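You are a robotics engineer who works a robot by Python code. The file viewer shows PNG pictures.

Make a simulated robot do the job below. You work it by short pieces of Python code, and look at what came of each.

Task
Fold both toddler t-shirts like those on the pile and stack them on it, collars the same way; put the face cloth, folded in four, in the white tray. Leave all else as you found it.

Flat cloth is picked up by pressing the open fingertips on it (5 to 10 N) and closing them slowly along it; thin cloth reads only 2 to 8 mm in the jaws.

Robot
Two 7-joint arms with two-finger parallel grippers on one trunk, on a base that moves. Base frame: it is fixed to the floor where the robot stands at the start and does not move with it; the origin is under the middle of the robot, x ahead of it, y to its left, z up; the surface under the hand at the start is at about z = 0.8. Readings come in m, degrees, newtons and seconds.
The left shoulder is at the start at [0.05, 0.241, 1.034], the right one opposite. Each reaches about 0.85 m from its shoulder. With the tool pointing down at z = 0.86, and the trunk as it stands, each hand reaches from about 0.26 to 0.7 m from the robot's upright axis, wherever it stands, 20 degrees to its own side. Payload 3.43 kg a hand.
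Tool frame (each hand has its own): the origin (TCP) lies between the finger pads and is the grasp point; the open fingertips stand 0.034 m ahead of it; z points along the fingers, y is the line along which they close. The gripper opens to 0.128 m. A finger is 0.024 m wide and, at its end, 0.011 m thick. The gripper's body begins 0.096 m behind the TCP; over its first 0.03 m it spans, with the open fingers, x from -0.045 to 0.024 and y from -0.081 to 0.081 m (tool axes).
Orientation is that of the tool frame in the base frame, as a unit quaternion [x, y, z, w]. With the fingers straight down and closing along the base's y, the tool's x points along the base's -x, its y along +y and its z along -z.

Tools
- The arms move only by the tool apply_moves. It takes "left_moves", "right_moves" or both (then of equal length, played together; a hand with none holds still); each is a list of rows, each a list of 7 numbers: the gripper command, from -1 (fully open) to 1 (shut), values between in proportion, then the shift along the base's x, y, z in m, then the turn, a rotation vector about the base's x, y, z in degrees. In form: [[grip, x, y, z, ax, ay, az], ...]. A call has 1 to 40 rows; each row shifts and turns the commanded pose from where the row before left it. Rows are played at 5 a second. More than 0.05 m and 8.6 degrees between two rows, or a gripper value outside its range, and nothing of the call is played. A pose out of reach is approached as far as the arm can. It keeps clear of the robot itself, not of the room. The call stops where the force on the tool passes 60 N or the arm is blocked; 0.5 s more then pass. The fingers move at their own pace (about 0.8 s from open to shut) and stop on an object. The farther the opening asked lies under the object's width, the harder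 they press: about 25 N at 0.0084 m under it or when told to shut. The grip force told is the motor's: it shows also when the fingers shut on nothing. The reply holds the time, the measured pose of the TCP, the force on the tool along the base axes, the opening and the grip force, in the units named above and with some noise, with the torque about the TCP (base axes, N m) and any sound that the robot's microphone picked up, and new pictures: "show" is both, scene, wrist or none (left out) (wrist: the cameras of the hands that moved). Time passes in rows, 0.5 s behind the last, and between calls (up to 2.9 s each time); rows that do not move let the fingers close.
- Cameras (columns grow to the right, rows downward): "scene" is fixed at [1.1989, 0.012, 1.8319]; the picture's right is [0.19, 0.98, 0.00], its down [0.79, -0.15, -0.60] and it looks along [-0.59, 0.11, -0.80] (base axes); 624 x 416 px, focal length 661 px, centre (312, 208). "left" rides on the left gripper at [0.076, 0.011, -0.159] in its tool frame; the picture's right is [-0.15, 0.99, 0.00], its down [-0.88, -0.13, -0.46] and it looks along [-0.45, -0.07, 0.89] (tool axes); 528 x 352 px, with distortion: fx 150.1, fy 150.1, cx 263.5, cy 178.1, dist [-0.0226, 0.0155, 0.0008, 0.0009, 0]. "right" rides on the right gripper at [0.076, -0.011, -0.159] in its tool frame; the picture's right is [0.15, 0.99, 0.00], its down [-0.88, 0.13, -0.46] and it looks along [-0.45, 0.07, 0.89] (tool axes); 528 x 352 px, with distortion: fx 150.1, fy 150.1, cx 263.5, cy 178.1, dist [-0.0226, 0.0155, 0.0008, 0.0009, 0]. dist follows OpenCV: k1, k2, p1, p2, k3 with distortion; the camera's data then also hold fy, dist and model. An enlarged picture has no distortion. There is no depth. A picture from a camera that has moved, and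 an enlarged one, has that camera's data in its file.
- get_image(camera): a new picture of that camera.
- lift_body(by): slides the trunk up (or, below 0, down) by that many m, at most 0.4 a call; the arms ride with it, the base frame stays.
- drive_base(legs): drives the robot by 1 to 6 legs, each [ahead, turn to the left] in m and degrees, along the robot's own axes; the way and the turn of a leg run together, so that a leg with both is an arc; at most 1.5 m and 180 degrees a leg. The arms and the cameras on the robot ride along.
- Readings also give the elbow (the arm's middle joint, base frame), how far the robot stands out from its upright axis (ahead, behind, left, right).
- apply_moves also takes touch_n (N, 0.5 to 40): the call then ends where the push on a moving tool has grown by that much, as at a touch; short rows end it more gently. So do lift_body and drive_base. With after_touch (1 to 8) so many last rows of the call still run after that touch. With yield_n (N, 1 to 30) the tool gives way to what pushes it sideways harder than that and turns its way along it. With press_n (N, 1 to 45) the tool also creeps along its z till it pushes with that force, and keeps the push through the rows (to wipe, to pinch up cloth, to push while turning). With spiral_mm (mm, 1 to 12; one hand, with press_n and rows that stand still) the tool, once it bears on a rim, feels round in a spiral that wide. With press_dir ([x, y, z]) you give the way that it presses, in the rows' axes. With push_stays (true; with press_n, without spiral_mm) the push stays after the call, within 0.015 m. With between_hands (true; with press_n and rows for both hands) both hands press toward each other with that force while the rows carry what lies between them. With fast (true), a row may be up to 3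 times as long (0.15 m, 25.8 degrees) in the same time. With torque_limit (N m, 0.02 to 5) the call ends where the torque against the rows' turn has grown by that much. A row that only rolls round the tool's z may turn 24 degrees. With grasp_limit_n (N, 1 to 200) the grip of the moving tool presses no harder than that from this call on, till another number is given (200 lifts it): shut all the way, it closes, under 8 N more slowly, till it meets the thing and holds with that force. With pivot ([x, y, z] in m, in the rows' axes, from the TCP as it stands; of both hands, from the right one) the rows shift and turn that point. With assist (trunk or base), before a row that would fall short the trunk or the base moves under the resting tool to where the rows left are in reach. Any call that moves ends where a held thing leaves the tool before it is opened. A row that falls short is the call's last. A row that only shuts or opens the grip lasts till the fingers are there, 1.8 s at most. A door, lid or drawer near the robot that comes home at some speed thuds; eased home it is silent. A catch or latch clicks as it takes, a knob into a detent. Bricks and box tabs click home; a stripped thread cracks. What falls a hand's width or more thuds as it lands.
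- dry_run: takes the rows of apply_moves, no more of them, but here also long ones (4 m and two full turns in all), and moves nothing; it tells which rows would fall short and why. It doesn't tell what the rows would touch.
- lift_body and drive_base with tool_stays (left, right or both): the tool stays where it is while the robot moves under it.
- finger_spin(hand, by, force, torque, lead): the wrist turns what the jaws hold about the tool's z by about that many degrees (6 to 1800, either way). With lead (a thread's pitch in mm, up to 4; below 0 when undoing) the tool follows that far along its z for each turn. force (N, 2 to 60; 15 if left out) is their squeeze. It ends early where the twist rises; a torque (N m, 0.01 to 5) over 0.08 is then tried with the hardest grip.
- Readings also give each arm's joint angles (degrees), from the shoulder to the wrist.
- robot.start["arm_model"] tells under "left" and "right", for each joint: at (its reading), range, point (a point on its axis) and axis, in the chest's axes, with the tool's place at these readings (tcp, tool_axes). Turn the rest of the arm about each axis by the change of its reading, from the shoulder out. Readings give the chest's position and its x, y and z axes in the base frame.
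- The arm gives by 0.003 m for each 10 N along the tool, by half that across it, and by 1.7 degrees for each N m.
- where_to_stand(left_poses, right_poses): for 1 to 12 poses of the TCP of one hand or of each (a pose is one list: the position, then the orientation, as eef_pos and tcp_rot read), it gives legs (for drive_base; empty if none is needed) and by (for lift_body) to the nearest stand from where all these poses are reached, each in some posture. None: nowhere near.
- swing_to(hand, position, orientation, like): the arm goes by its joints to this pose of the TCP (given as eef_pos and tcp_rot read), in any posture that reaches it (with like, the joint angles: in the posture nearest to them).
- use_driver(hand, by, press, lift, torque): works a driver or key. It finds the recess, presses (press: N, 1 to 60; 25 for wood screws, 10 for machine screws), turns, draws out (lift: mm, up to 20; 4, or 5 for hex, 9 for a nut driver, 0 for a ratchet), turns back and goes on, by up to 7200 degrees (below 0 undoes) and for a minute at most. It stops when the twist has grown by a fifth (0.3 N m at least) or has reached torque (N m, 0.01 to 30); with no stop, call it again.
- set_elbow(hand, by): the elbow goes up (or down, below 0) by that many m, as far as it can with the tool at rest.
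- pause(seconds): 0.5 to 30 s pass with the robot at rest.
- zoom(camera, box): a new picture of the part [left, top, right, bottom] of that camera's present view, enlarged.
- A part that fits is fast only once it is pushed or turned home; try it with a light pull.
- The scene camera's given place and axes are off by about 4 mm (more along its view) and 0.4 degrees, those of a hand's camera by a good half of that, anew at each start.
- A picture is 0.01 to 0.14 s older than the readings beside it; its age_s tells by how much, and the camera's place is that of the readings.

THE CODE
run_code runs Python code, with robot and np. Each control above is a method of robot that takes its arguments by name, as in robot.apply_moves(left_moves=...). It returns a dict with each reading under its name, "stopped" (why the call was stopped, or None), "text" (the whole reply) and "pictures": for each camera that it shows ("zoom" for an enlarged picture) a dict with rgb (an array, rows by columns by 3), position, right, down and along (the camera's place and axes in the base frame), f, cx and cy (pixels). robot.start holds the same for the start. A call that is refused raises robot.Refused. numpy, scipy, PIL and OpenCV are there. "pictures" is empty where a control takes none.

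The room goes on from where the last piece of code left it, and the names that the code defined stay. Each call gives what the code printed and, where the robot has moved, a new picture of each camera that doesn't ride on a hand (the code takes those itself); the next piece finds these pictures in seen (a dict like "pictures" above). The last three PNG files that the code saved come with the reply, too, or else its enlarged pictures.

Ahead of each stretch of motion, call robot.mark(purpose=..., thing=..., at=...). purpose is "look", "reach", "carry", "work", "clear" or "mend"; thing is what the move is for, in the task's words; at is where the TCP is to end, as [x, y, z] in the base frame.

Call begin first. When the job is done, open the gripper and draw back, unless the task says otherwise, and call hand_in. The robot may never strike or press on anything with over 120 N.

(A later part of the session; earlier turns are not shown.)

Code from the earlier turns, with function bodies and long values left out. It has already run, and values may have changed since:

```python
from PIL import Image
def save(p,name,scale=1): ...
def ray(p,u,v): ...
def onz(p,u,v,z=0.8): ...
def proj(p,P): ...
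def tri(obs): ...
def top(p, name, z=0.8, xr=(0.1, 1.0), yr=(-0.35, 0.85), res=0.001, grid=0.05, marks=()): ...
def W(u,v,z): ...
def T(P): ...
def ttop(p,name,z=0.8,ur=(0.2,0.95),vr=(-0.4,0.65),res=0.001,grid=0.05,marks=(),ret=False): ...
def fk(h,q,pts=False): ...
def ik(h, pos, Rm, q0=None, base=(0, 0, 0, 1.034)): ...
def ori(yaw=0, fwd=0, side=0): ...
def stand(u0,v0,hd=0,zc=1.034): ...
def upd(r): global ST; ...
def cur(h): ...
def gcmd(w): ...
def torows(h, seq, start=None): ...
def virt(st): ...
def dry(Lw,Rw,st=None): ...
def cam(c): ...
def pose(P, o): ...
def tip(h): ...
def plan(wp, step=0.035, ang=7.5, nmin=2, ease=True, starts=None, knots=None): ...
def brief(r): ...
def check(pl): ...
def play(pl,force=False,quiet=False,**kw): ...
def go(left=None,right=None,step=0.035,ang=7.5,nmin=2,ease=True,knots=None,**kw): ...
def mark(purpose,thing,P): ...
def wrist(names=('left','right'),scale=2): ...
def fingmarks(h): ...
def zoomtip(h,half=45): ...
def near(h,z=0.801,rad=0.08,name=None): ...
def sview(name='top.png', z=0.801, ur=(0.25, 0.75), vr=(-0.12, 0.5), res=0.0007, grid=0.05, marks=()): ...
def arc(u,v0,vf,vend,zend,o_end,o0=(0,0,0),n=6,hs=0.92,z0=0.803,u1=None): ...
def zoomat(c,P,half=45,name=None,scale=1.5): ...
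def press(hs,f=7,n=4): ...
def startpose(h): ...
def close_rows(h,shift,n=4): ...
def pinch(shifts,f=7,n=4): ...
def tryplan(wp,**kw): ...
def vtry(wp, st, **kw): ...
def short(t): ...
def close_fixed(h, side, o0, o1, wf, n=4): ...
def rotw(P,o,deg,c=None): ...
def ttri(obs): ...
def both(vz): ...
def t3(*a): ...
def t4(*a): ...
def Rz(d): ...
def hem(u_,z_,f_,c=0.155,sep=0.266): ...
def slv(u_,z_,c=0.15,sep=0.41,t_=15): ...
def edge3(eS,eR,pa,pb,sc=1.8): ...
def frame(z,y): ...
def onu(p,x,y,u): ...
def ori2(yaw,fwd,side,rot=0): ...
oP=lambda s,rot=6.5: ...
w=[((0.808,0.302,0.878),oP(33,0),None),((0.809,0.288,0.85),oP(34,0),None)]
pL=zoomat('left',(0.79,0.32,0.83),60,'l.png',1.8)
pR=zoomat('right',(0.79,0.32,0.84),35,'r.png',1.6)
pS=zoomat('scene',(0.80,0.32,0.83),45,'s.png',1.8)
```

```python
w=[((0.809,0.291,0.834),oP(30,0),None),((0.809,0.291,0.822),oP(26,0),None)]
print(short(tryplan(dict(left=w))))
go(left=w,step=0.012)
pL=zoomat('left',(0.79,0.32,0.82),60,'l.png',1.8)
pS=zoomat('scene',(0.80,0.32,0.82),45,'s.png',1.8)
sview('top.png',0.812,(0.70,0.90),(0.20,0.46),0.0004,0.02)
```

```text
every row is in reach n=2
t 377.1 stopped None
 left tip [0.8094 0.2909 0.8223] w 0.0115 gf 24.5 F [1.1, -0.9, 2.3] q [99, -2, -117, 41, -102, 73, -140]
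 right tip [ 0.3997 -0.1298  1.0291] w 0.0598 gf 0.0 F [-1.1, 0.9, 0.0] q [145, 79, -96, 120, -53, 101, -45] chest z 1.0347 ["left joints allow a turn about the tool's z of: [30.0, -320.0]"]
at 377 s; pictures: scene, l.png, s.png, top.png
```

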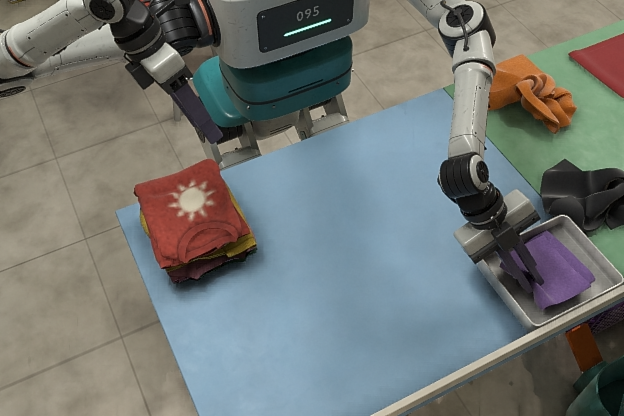

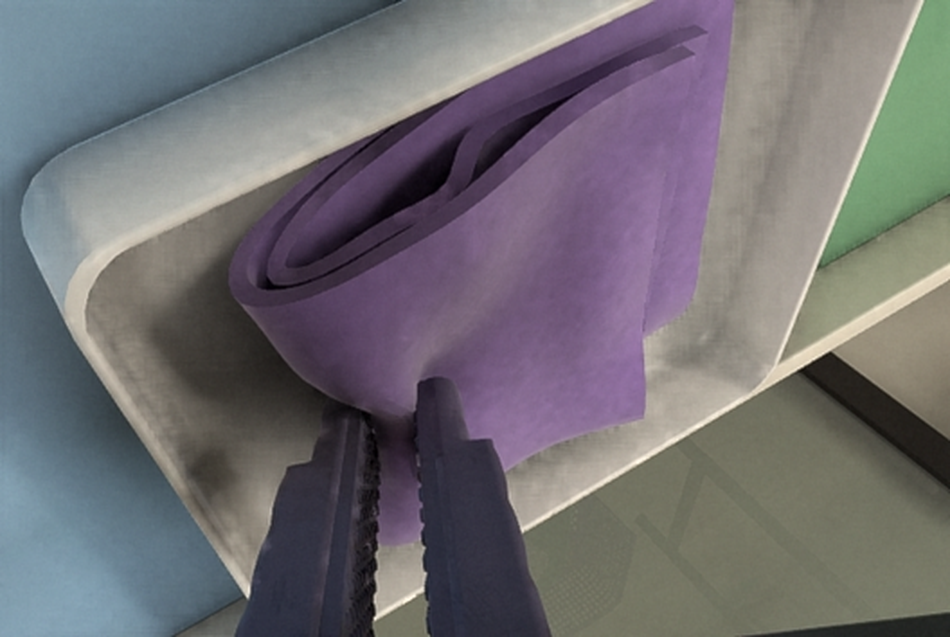

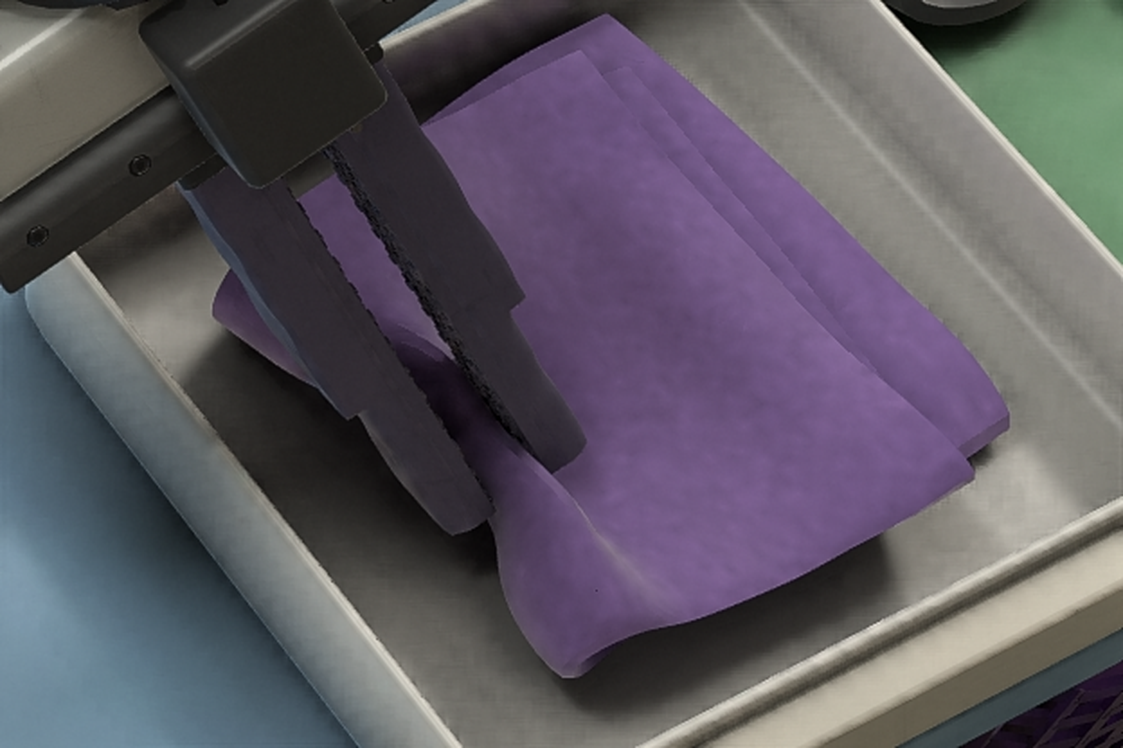

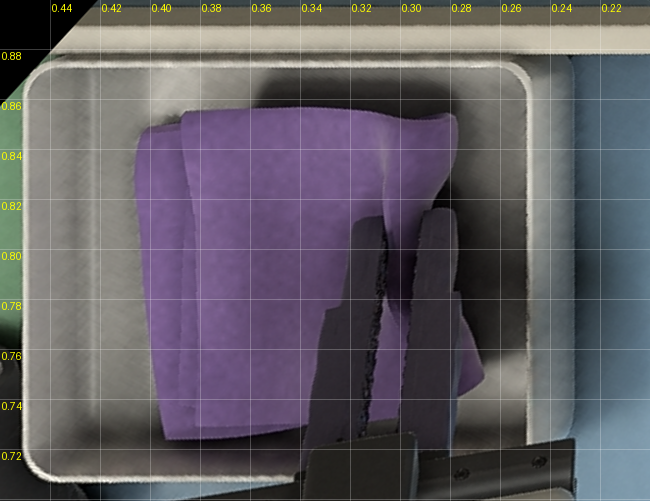

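```python
mark('clear','folded face cloth in the tray',(0.765,0.26,0.90))
go(left=[((0.808,0.292,0.827),oP(24,0),0.028)],nmin=3,quiet=True)
w=[((0.795,0.279,0.852),oP(22,0),None),((0.765,0.262,0.90),oP(14,0),0.04)]
go(left=w,step=0.018)
pL=zoomat('left',(0.80,0.33,0.82),55,'l.png',1.8)
pS=zoomat('scene',(0.80,0.32,0.82),45,'s.png',1.8)
sview('top.png',0.815,(0.70,0.90),(0.20,0.46),0.0004,0.02)
```

```text
t 380.2 stopped None
 left tip [0.7653 0.2625 0.8987] w 0.0394 gf 0.1 F [0.7, -0.9, -0.1] q [110, 9, -109, 61, -96, 76, -131]
 right tip [ 0.3999 -0.1298  1.0289] w 0.0598 gf 0.0 F [-1.8, 0.3, 0.0] q [145, 79, -96, 120, -53, 101, -45] chest z 1.0346 ["left joints allow a turn about the tool's z of: [40.0, -310.0]"]
at 380 s; pictures: scene, l.png, s.png, top.png
```

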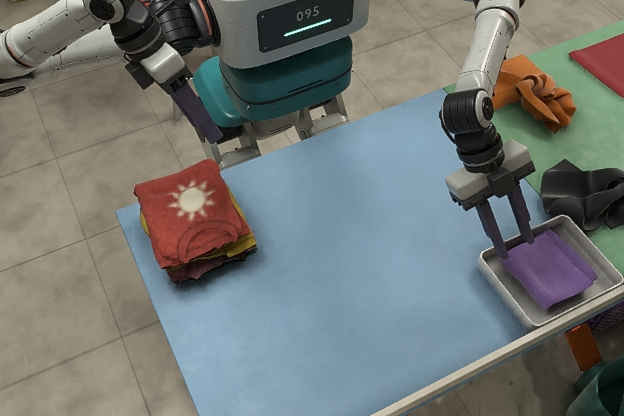

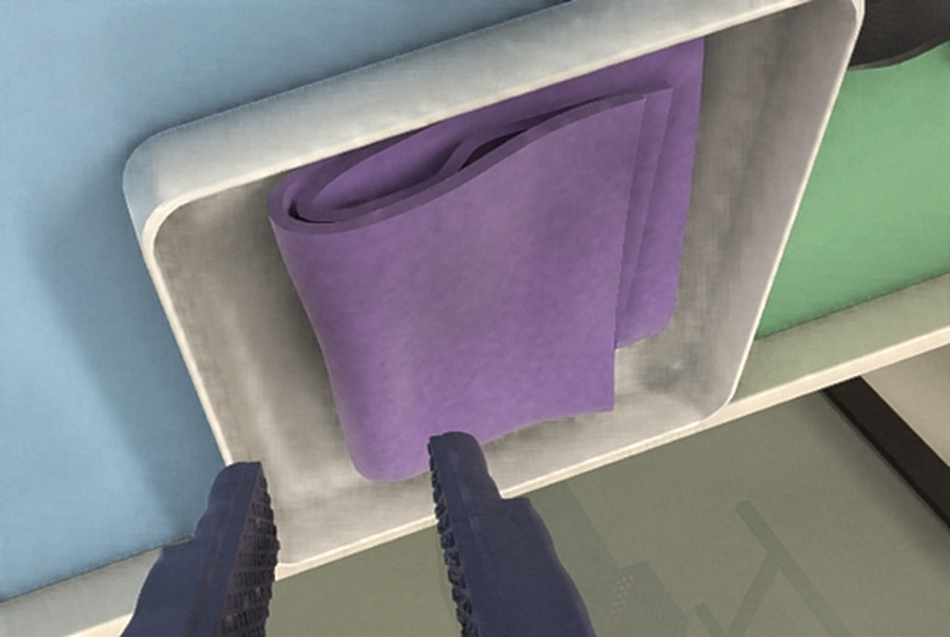

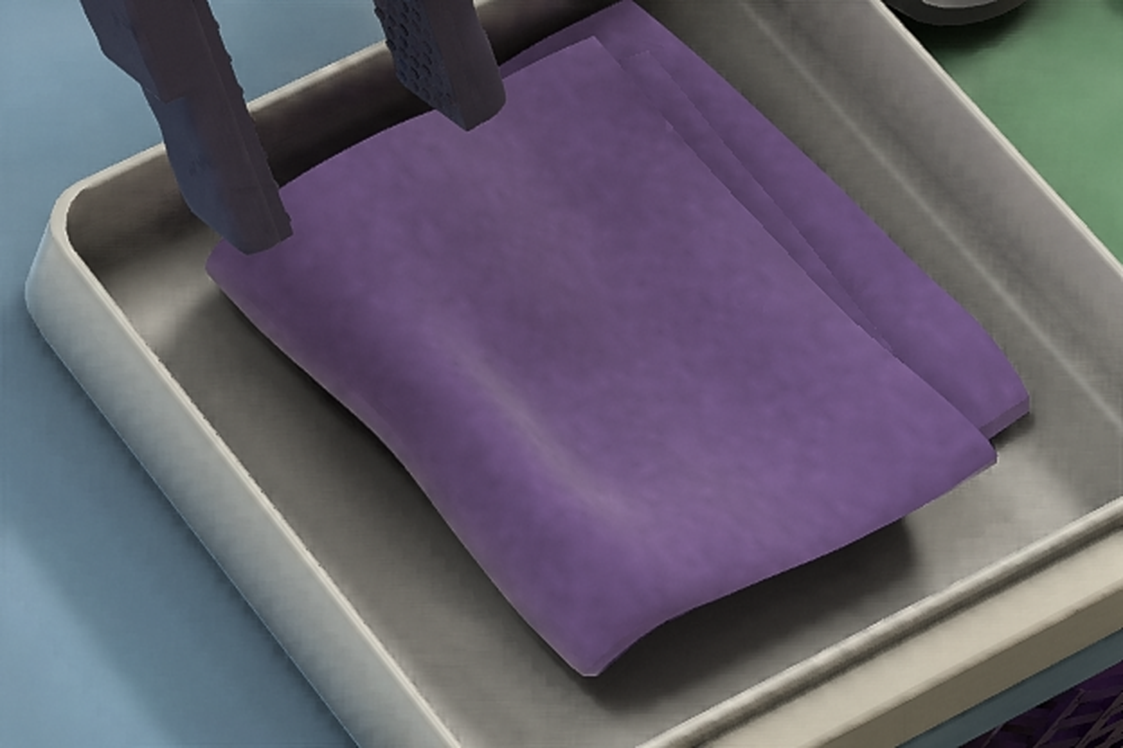

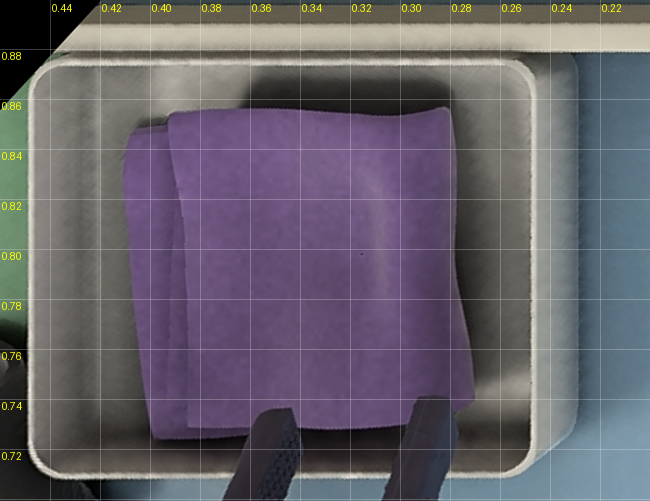

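```python
for n,a,b in[('top far',(995,458),(612,410)),('bottom far',(1028,405),(670,332)),('top near',(596,37),(645,97)),('3rd near',(648,50),(671,85)),('fold far',(590,672),(375,480)),('fold near',(207,265),(270,215))]:
    print(n,t4((pS,*a,1.8),(pL,*b,1.8)))
o,d=ray(pS,630/1.8,2/1.8)
print('bottom near',T(o+d*(0.812-o[2])/d[2]))
pR=zoomat('right',(0.79,0.33,0.82),28,'r.png',1.6)
```

```text
top far (array([0.8587, 0.3822, 0.828 ]), [(-0.5, 0.4), (0.3, 0.0)])
bottom far (array([0.8461, 0.4121, 0.8101]), [(3.3, -2.6), (-2.4, -0.2)])
top near (array([0.7358, 0.3755, 0.8277]), [(-1.7, 1.3), (1.8, 0.1)])
3rd near (array([0.7404, 0.389 , 0.8194]), [(-2.2, 1.8), (2.4, 0.1)])
fold far (array([0.8583, 0.2833, 0.8203]), [(9.4, -3.9), (-5.2, -0.9)])
fold near (array([0.741 , 0.2703, 0.8177]), [(1.1, -0.2), (-0.8, -0.2)])
bottom near [0.72486806 0.4004569  0.812     ]
at 380 s; pictures: r.png
```

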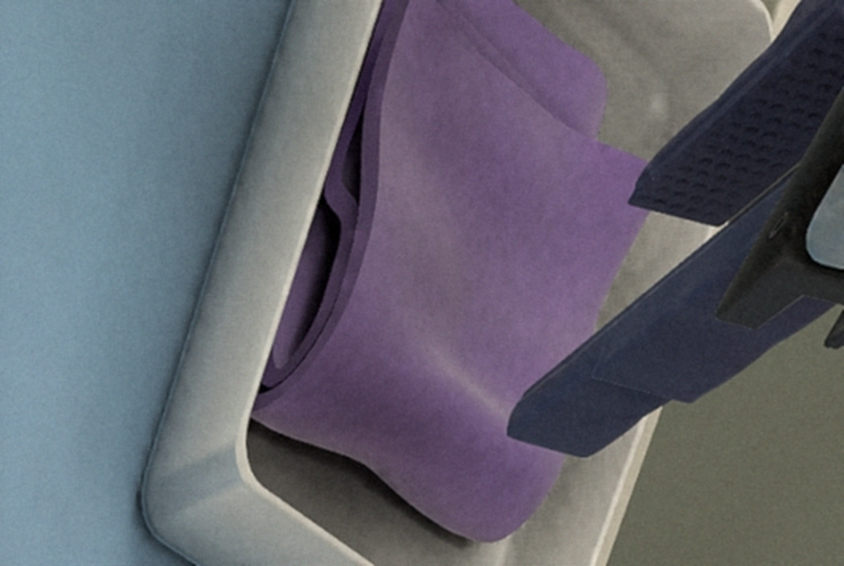

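```python
oD=ori(0,26,0)
w=[((0.798,0.288,0.868),ori(0,27,3),0.013),((0.808,0.299,0.842),oD,0.013),((0.808,0.30,0.827),oD,None)]
w2=[((0.806,0.322,0.827),oD,None)]
print(short(tryplan(dict(left=w+w2+[((0.804,0.345,0.827),oD,None)]))))
mark('mend','face cloth: square its upper layers on the lower',(0.804,0.342,0.827))
go(left=w,step=0.018)
go(left=w2,step=0.008)
pL=zoomat('left',(0.80,0.34,0.82),55,'l.png',1.8)
pS=zoomat('scene',(0.80,0.33,0.82),45,'s.png',1.8)
sview('top.png',0.812,(0.70,0.90),(0.20,0.46),0.0004,0.02)
```

```text
every row is in reach n=5
t 382.0 stopped None
 left tip [0.8079 0.3002 0.8263] w 0.0134 gf 0.0 F [1.3, -1.1, 3.0] q [99, 14, -104, 48, -90, 66, -145]
 right tip [ 0.3997 -0.1299  1.0291] w 0.0598 gf 0.2 F [-1.6, 0.3, -0.5] q [145, 79, -96, 120, -53, 101, -45] chest z 1.0347 ["left joints allow a turn about the tool's z of: [20.0, -310.0]"]
t 383.2 stopped None
 left tip [0.8066 0.3224 0.8268] w 0.0134 gf 0.0 F [2.1, -1.7, 0.3] q [99, 17, -104, 50, -90, 65, -146]
 right tip [ 0.3997 -0.1298  1.029 ] w 0.0598 gf 0.0 F [-1.5, 0.4, -0.6] q [145, 79, -96, 120, -53, 101, -45] chest z 1.0346 ["left joints allow a turn about the tool's z of: [20.0, -310.0]"]
at 383 s; pictures: scene, l.png, s.png, top.png
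```

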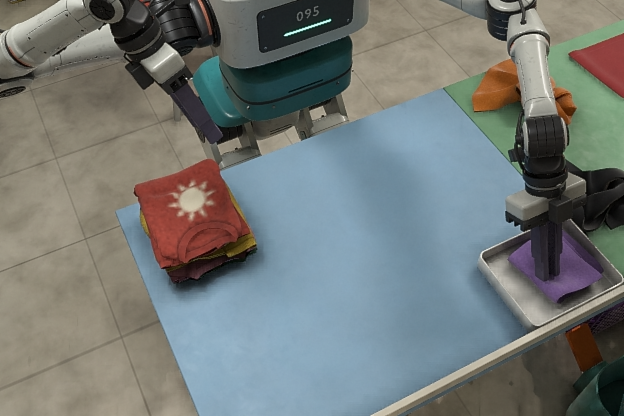

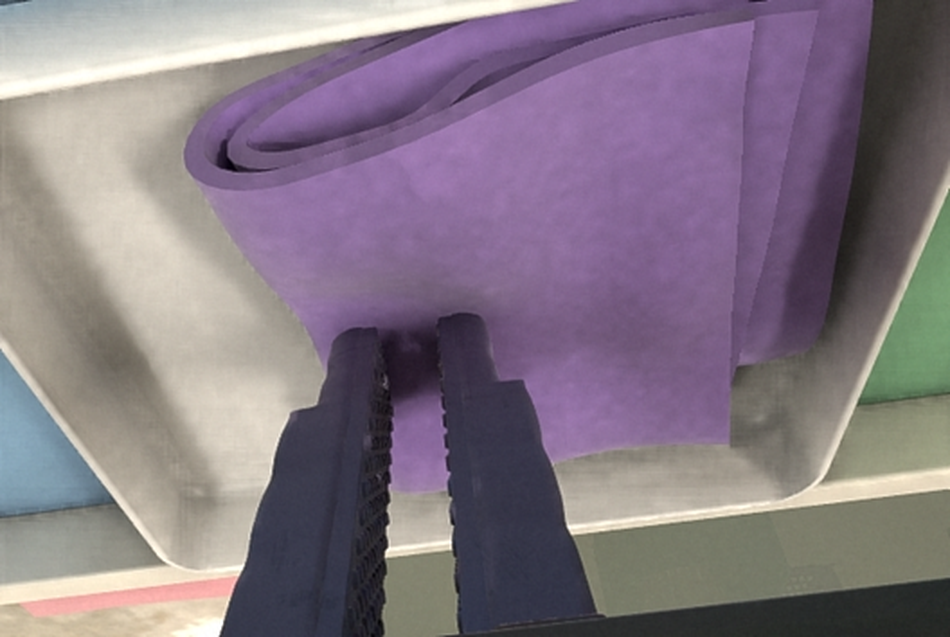

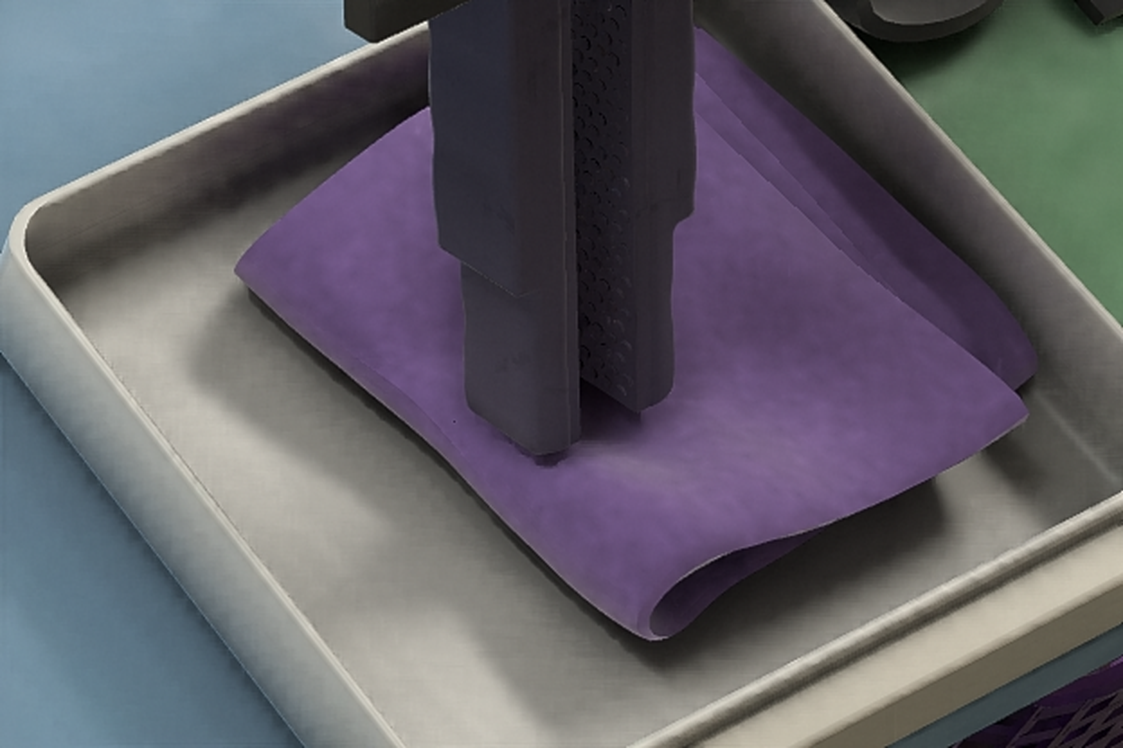

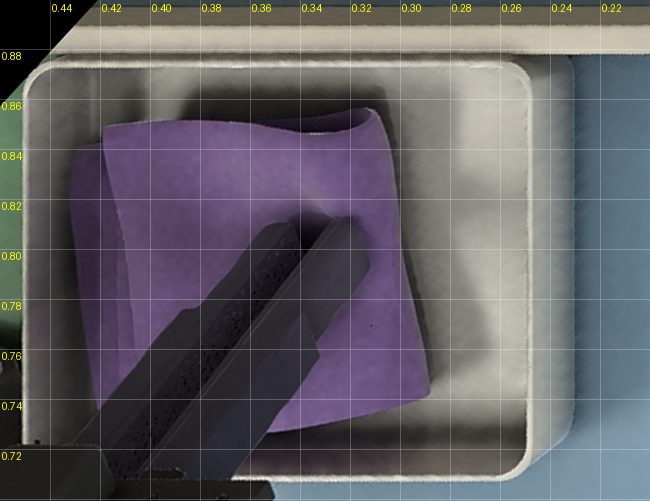

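```python
go(left=[((0.806,0.341,0.828),oD,None)],step=0.006)
pL=zoomat('left',(0.79,0.36,0.82),55,'l.png',1.8)
pS=zoomat('scene',(0.80,0.34,0.82),45,'s.png',1.8)
sview('top.png',0.812,(0.70,0.90),(0.20,0.46),0.0004,0.02)
```

```text
t 384.3 stopped None
 left tip [0.8063 0.3413 0.8269] w 0.0134 gf 0.1 F [1.9, -2.4, 0.7] q [99, 20, -104, 51, -90, 65, -148]
 right tip [ 0.3997 -0.1298  1.029 ] w 0.0598 gf 0.0 F [-1.6, 0.3, -0.6] q [145, 79, -96, 120, -53, 101, -45] chest z 1.0346 ["left joints allow a turn about the tool's z of: [20.0, -320.0]"]
at 384 s; pictures: scene, l.png, s.png, top.png
```

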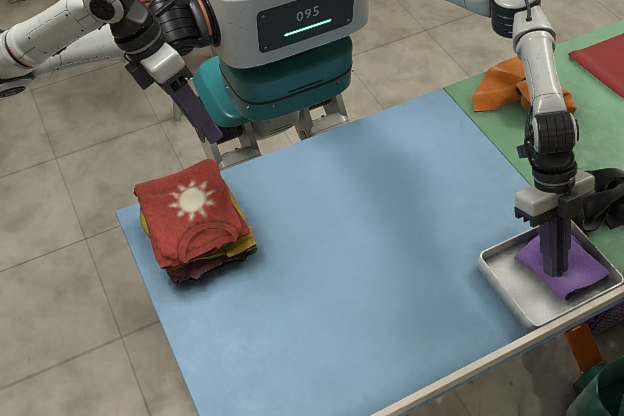

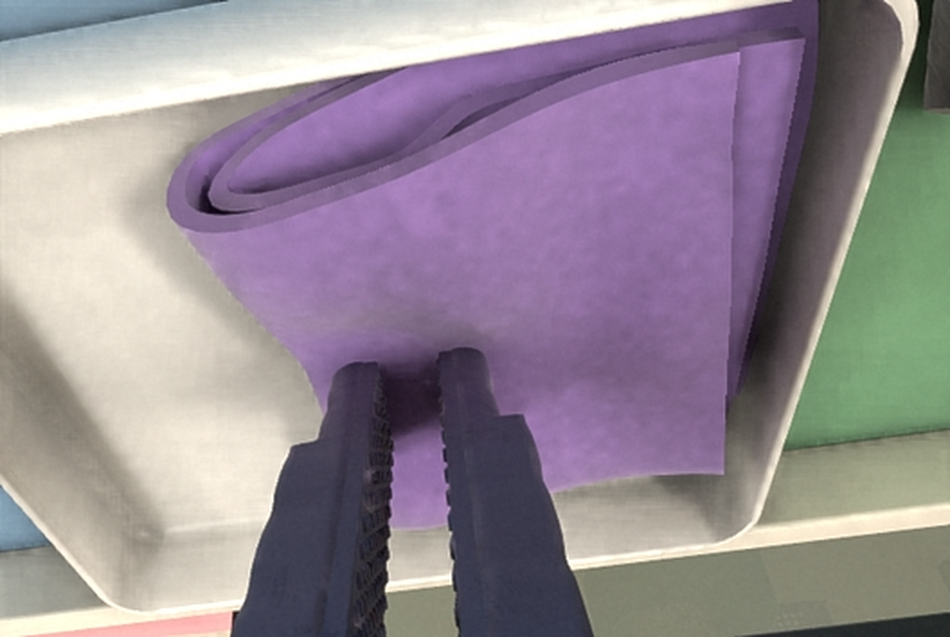

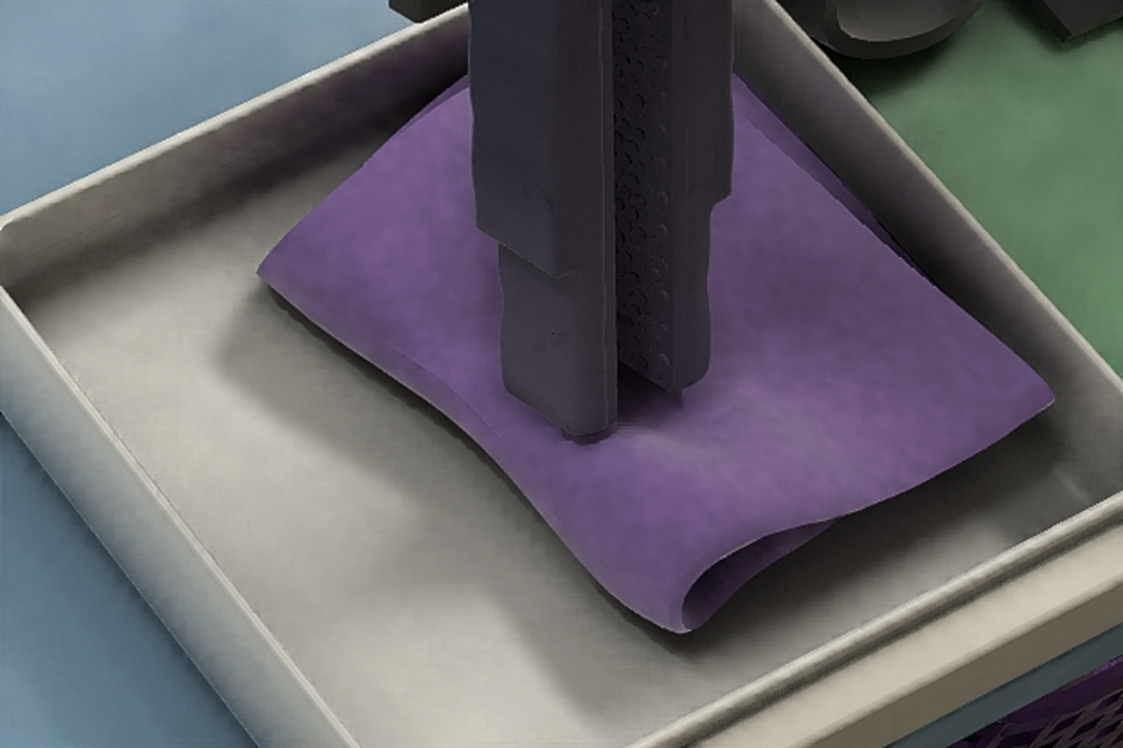

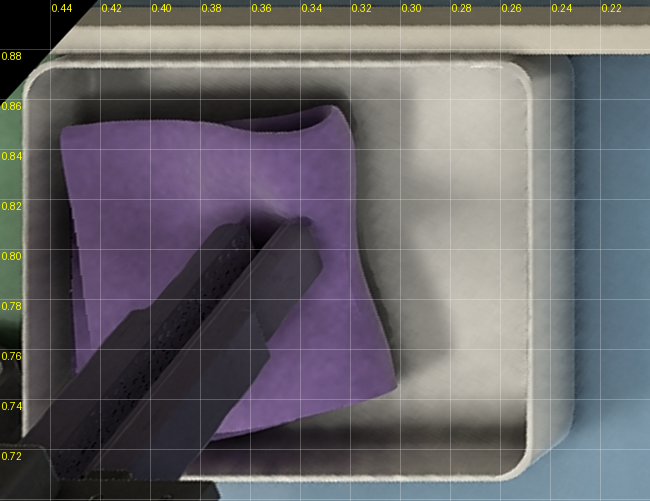

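```python
go(left=[((0.808,0.321,0.827),oD,None)],step=0.007,quiet=True)
mark('clear','folded face cloth in the tray',(0.76,0.32,0.91))
go(left=[((0.804,0.321,0.85),oD,None),((0.765,0.32,0.91),ori(0,24,0),0.04)],step=0.018)
pL=zoomat('left',(0.80,0.35,0.82),50,'l.png',1.8)
pS=zoomat('scene',(0.80,0.34,0.82),45,'s.png',1.8)
sview('top.png',0.815,(0.70,0.90),(0.20,0.46),0.0004,0.02)
```

```text
t 387.4 stopped None
 left tip [0.766  0.3201 0.9093] w 0.0400 gf 0.0 F [2.5, -1.1, -0.4] q [108, 22, -101, 59, -87, 76, -143]
 right tip [ 0.3999 -0.1298  1.029 ] w 0.0598 gf 0.0 F [-1.4, -0.1, -0.7] q [145, 79, -96, 120, -53, 101, -45] chest z 1.0346 ["left joints allow a turn about the tool's z of: [30.0, -310.0]"]
at 387 s; pictures: scene, l.png, s.png, top.png
```

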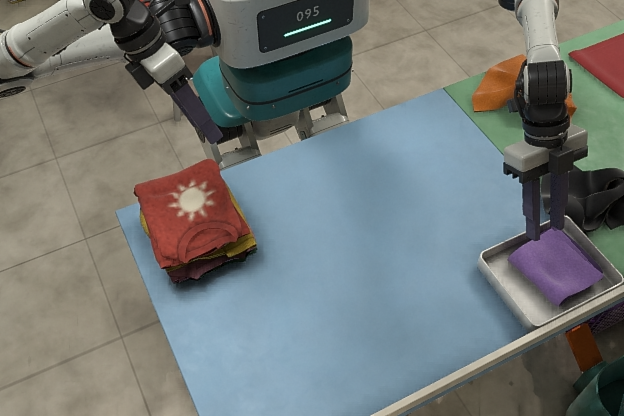

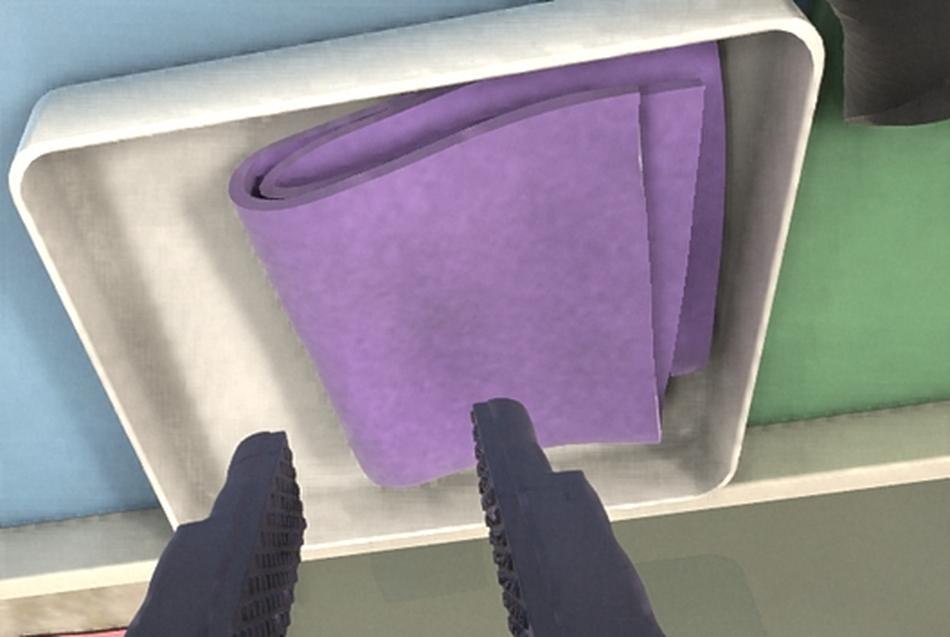

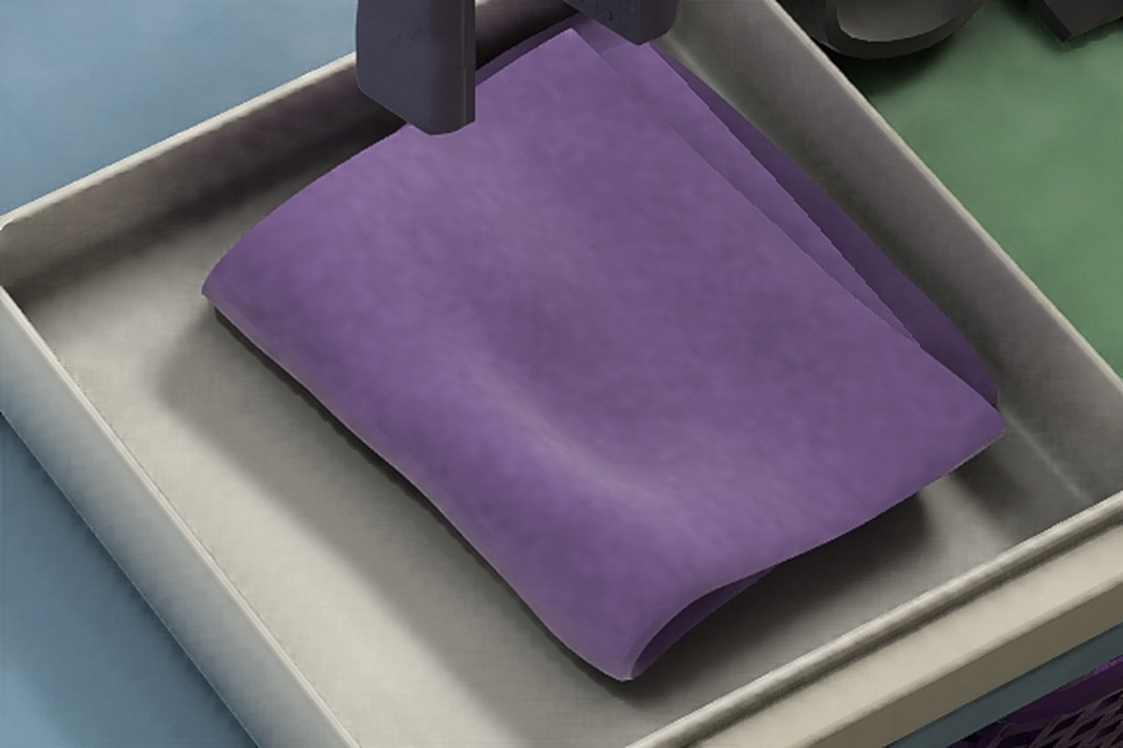

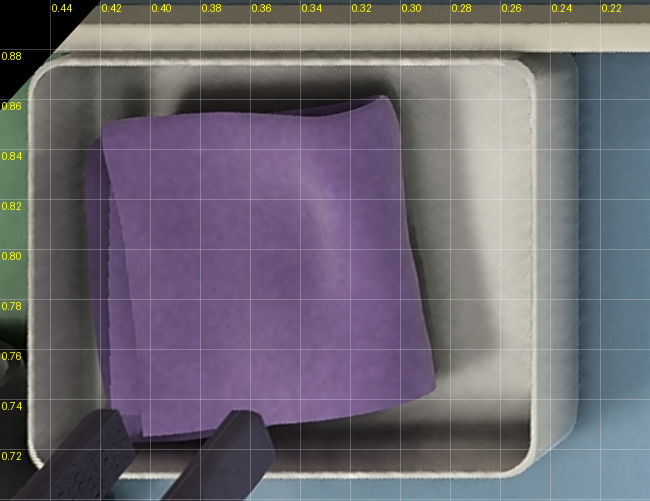

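```python
for n,a,b in[('top far',(1003,428),(659,441)),('bottom far',(996,398),(708,360)),('top near',(571,28),(639,92)),('fold far',(625,678),(385,485)),('fold near',(203,290),(230,195))]:
    print(n,t4((pS,*a,1.8),(pL,*b,1.8)))
def atz(p,x,y,s,z):
    o,d=ray(p,x/s,y/s); return T(o+d*(z-o[2])/d[2])
print('3rd near',atz(pL,704,85,1.8,0.82),'bottom edge',atz(pL,718,45,1.8,0.813),atz(pL,724,150,1.8,0.813),atz(pL,712,320,1.8,0.813))
print(edge3([(760,135),(860,230),(950,325)],[(718,45),(724,130),(721,230),(712,320),(708,360)],pS,pL))
pR=zoomat('right',(0.79,0.35,0.82),25,'r.png',1.6)
```

```text
top far (array([0.8544, 0.4085, 0.8272]), [(-1.0, 0.5), (0.6, 0.3)])
bottom far (array([0.8412, 0.4289, 0.8048]), [(-0.3, 0.1), (0.2, 0.1)])
top near (array([0.7321, 0.3922, 0.8293]), [(-0.9, 0.2), (0.8, 0.4)])
fold far (array([0.8639, 0.3095, 0.8179]), [(12.1, -2.0), (-5.9, -3.0)])
fold near (array([0.7468, 0.286 , 0.8176]), [(3.4, 0.3), (-2.3, -1.4)])
3rd near [0.73753926 0.41040733 0.82      ] bottom edge [0.73160202 0.41493973 0.813     ] [0.7599032  0.42041453 0.813     ] [0.81735752 0.42481025 0.813     ]
(760, 135) 0.1 [0.7689 0.4201 0.8169]
(860, 230) 0.1 [0.7989 0.422  0.8184]
(950, 325) 0.3 [0.8262 0.424  0.8168]
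[[0.7689 0.4201 0.8169]
 [0.7989 0.422  0.8184]
 [0.8262 0.424  0.8168]]
at 387 s; pictures: r.png
```

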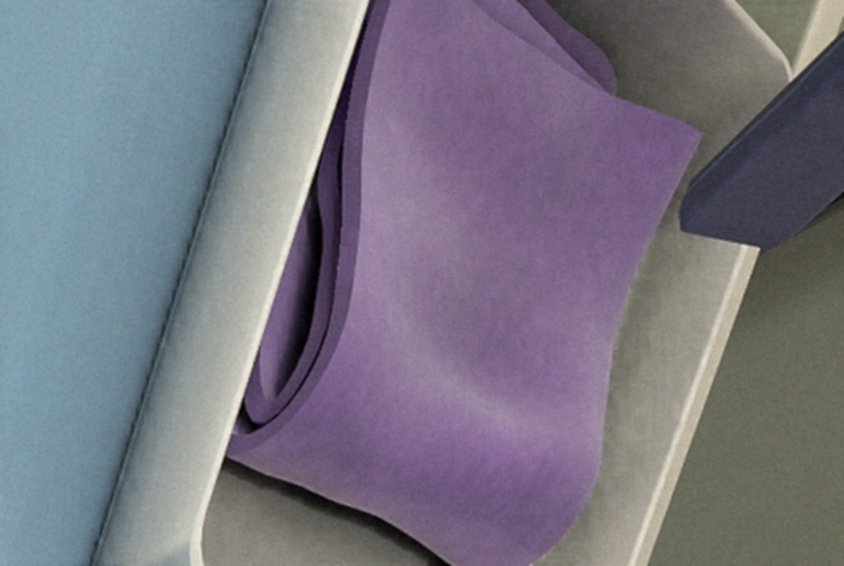

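```python
mark('clear','hands away from the tray and the pile',(0.50,0.30,1.02))
wp=dict(left=[((0.66,0.315,0.975),(0,20,-5),0.09),((0.50,0.30,1.02),(5,14,-12),0.128)],
        right=[((0.40,-0.13,1.035),(-80,14,18),0.095),((0.40,-0.13,1.04),(-80,14,18),0.128)])
print(short(tryplan(wp)))
go(**wp,step=0.035)
a=robot.start['pictures']['scene']['rgb']; b=cam('scene')['rgb']
Image.fromarray(np.vstack([a,b])).resize((936,1248),Image.LANCZOS).save('cmp.png')
zoomat('scene',(0.43,-0.195,0.85),52,'s.png',1.8)
zoomat('left',(0.43,-0.195,0.85),38,'l.png',1.8)
```

```text
every row is in reach n=10
t 389.8 stopped None
 left tip [0.4999 0.3004 1.0194] w 0.1277 gf 0.1 F [2.2, -2.1, 0.7] q [128, 48, -90, 107, -64, 91, -110]
 right tip [ 0.3994 -0.1298  1.039 ] w 0.1258 gf 0.0 F [-0.8, 1.3, -0.7] q [145, 77, -95, 119, -52, 102, -44] chest z 1.0348 ["left joints allow a turn about the tool's z of: [60.0, -310.0]", "right joints allow a turn about the tool's z of: [220.0, -130.0]"]
at 390 s; pictures: scene, cmp.png, s.png, l.png
```

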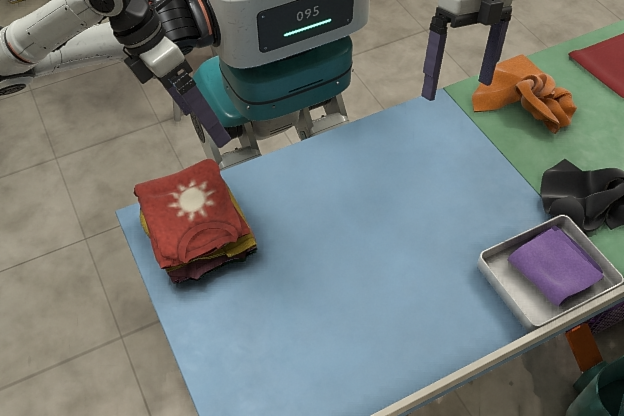

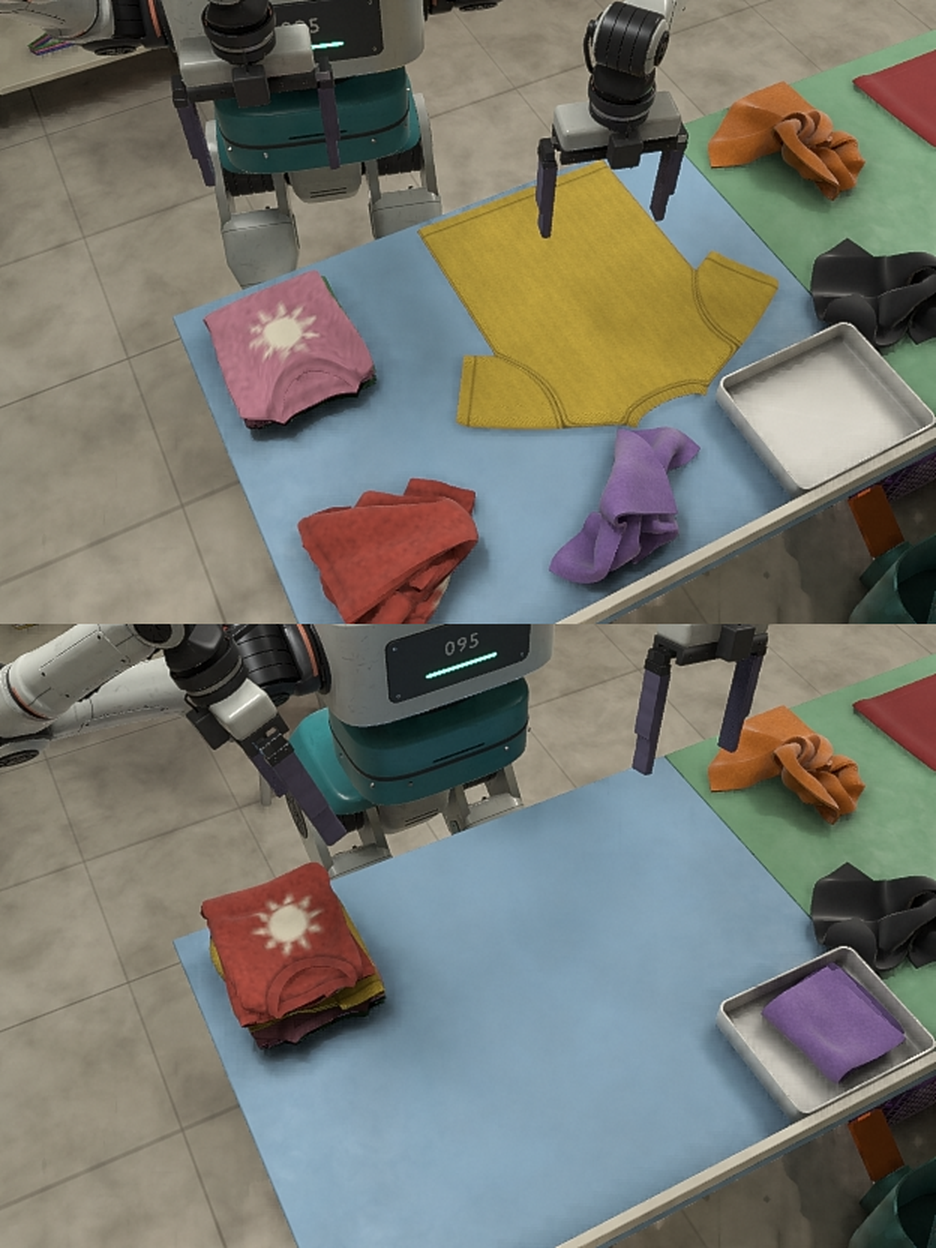

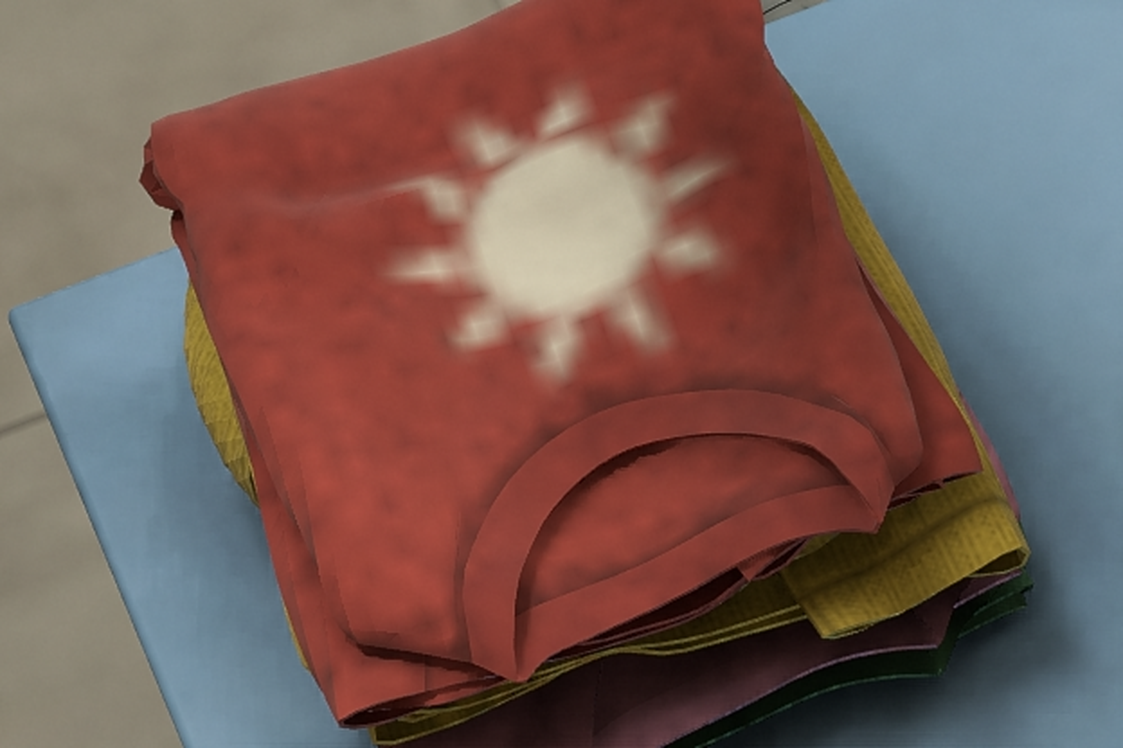

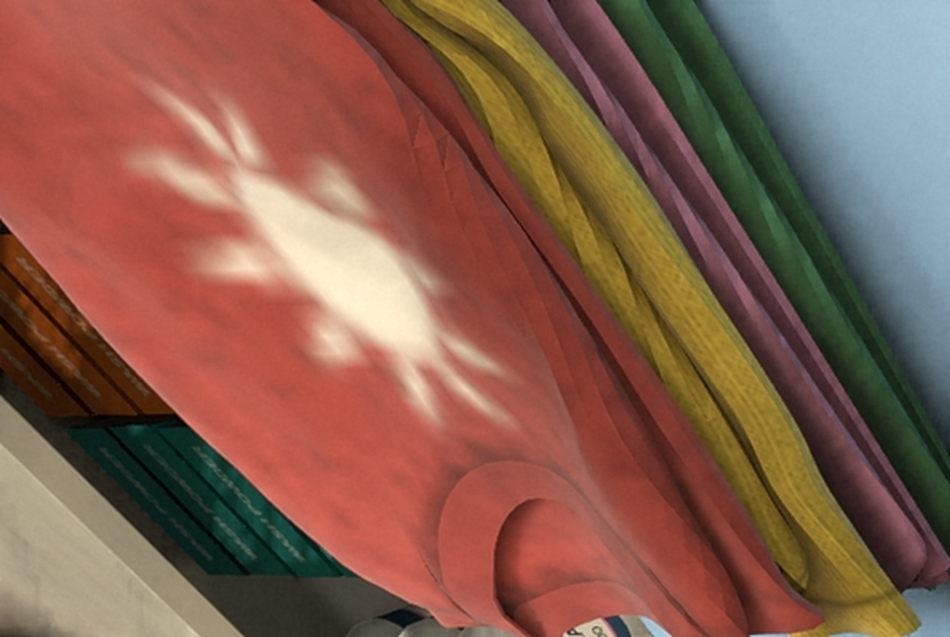

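Request:
hand_in()

```text
Handed in.
```

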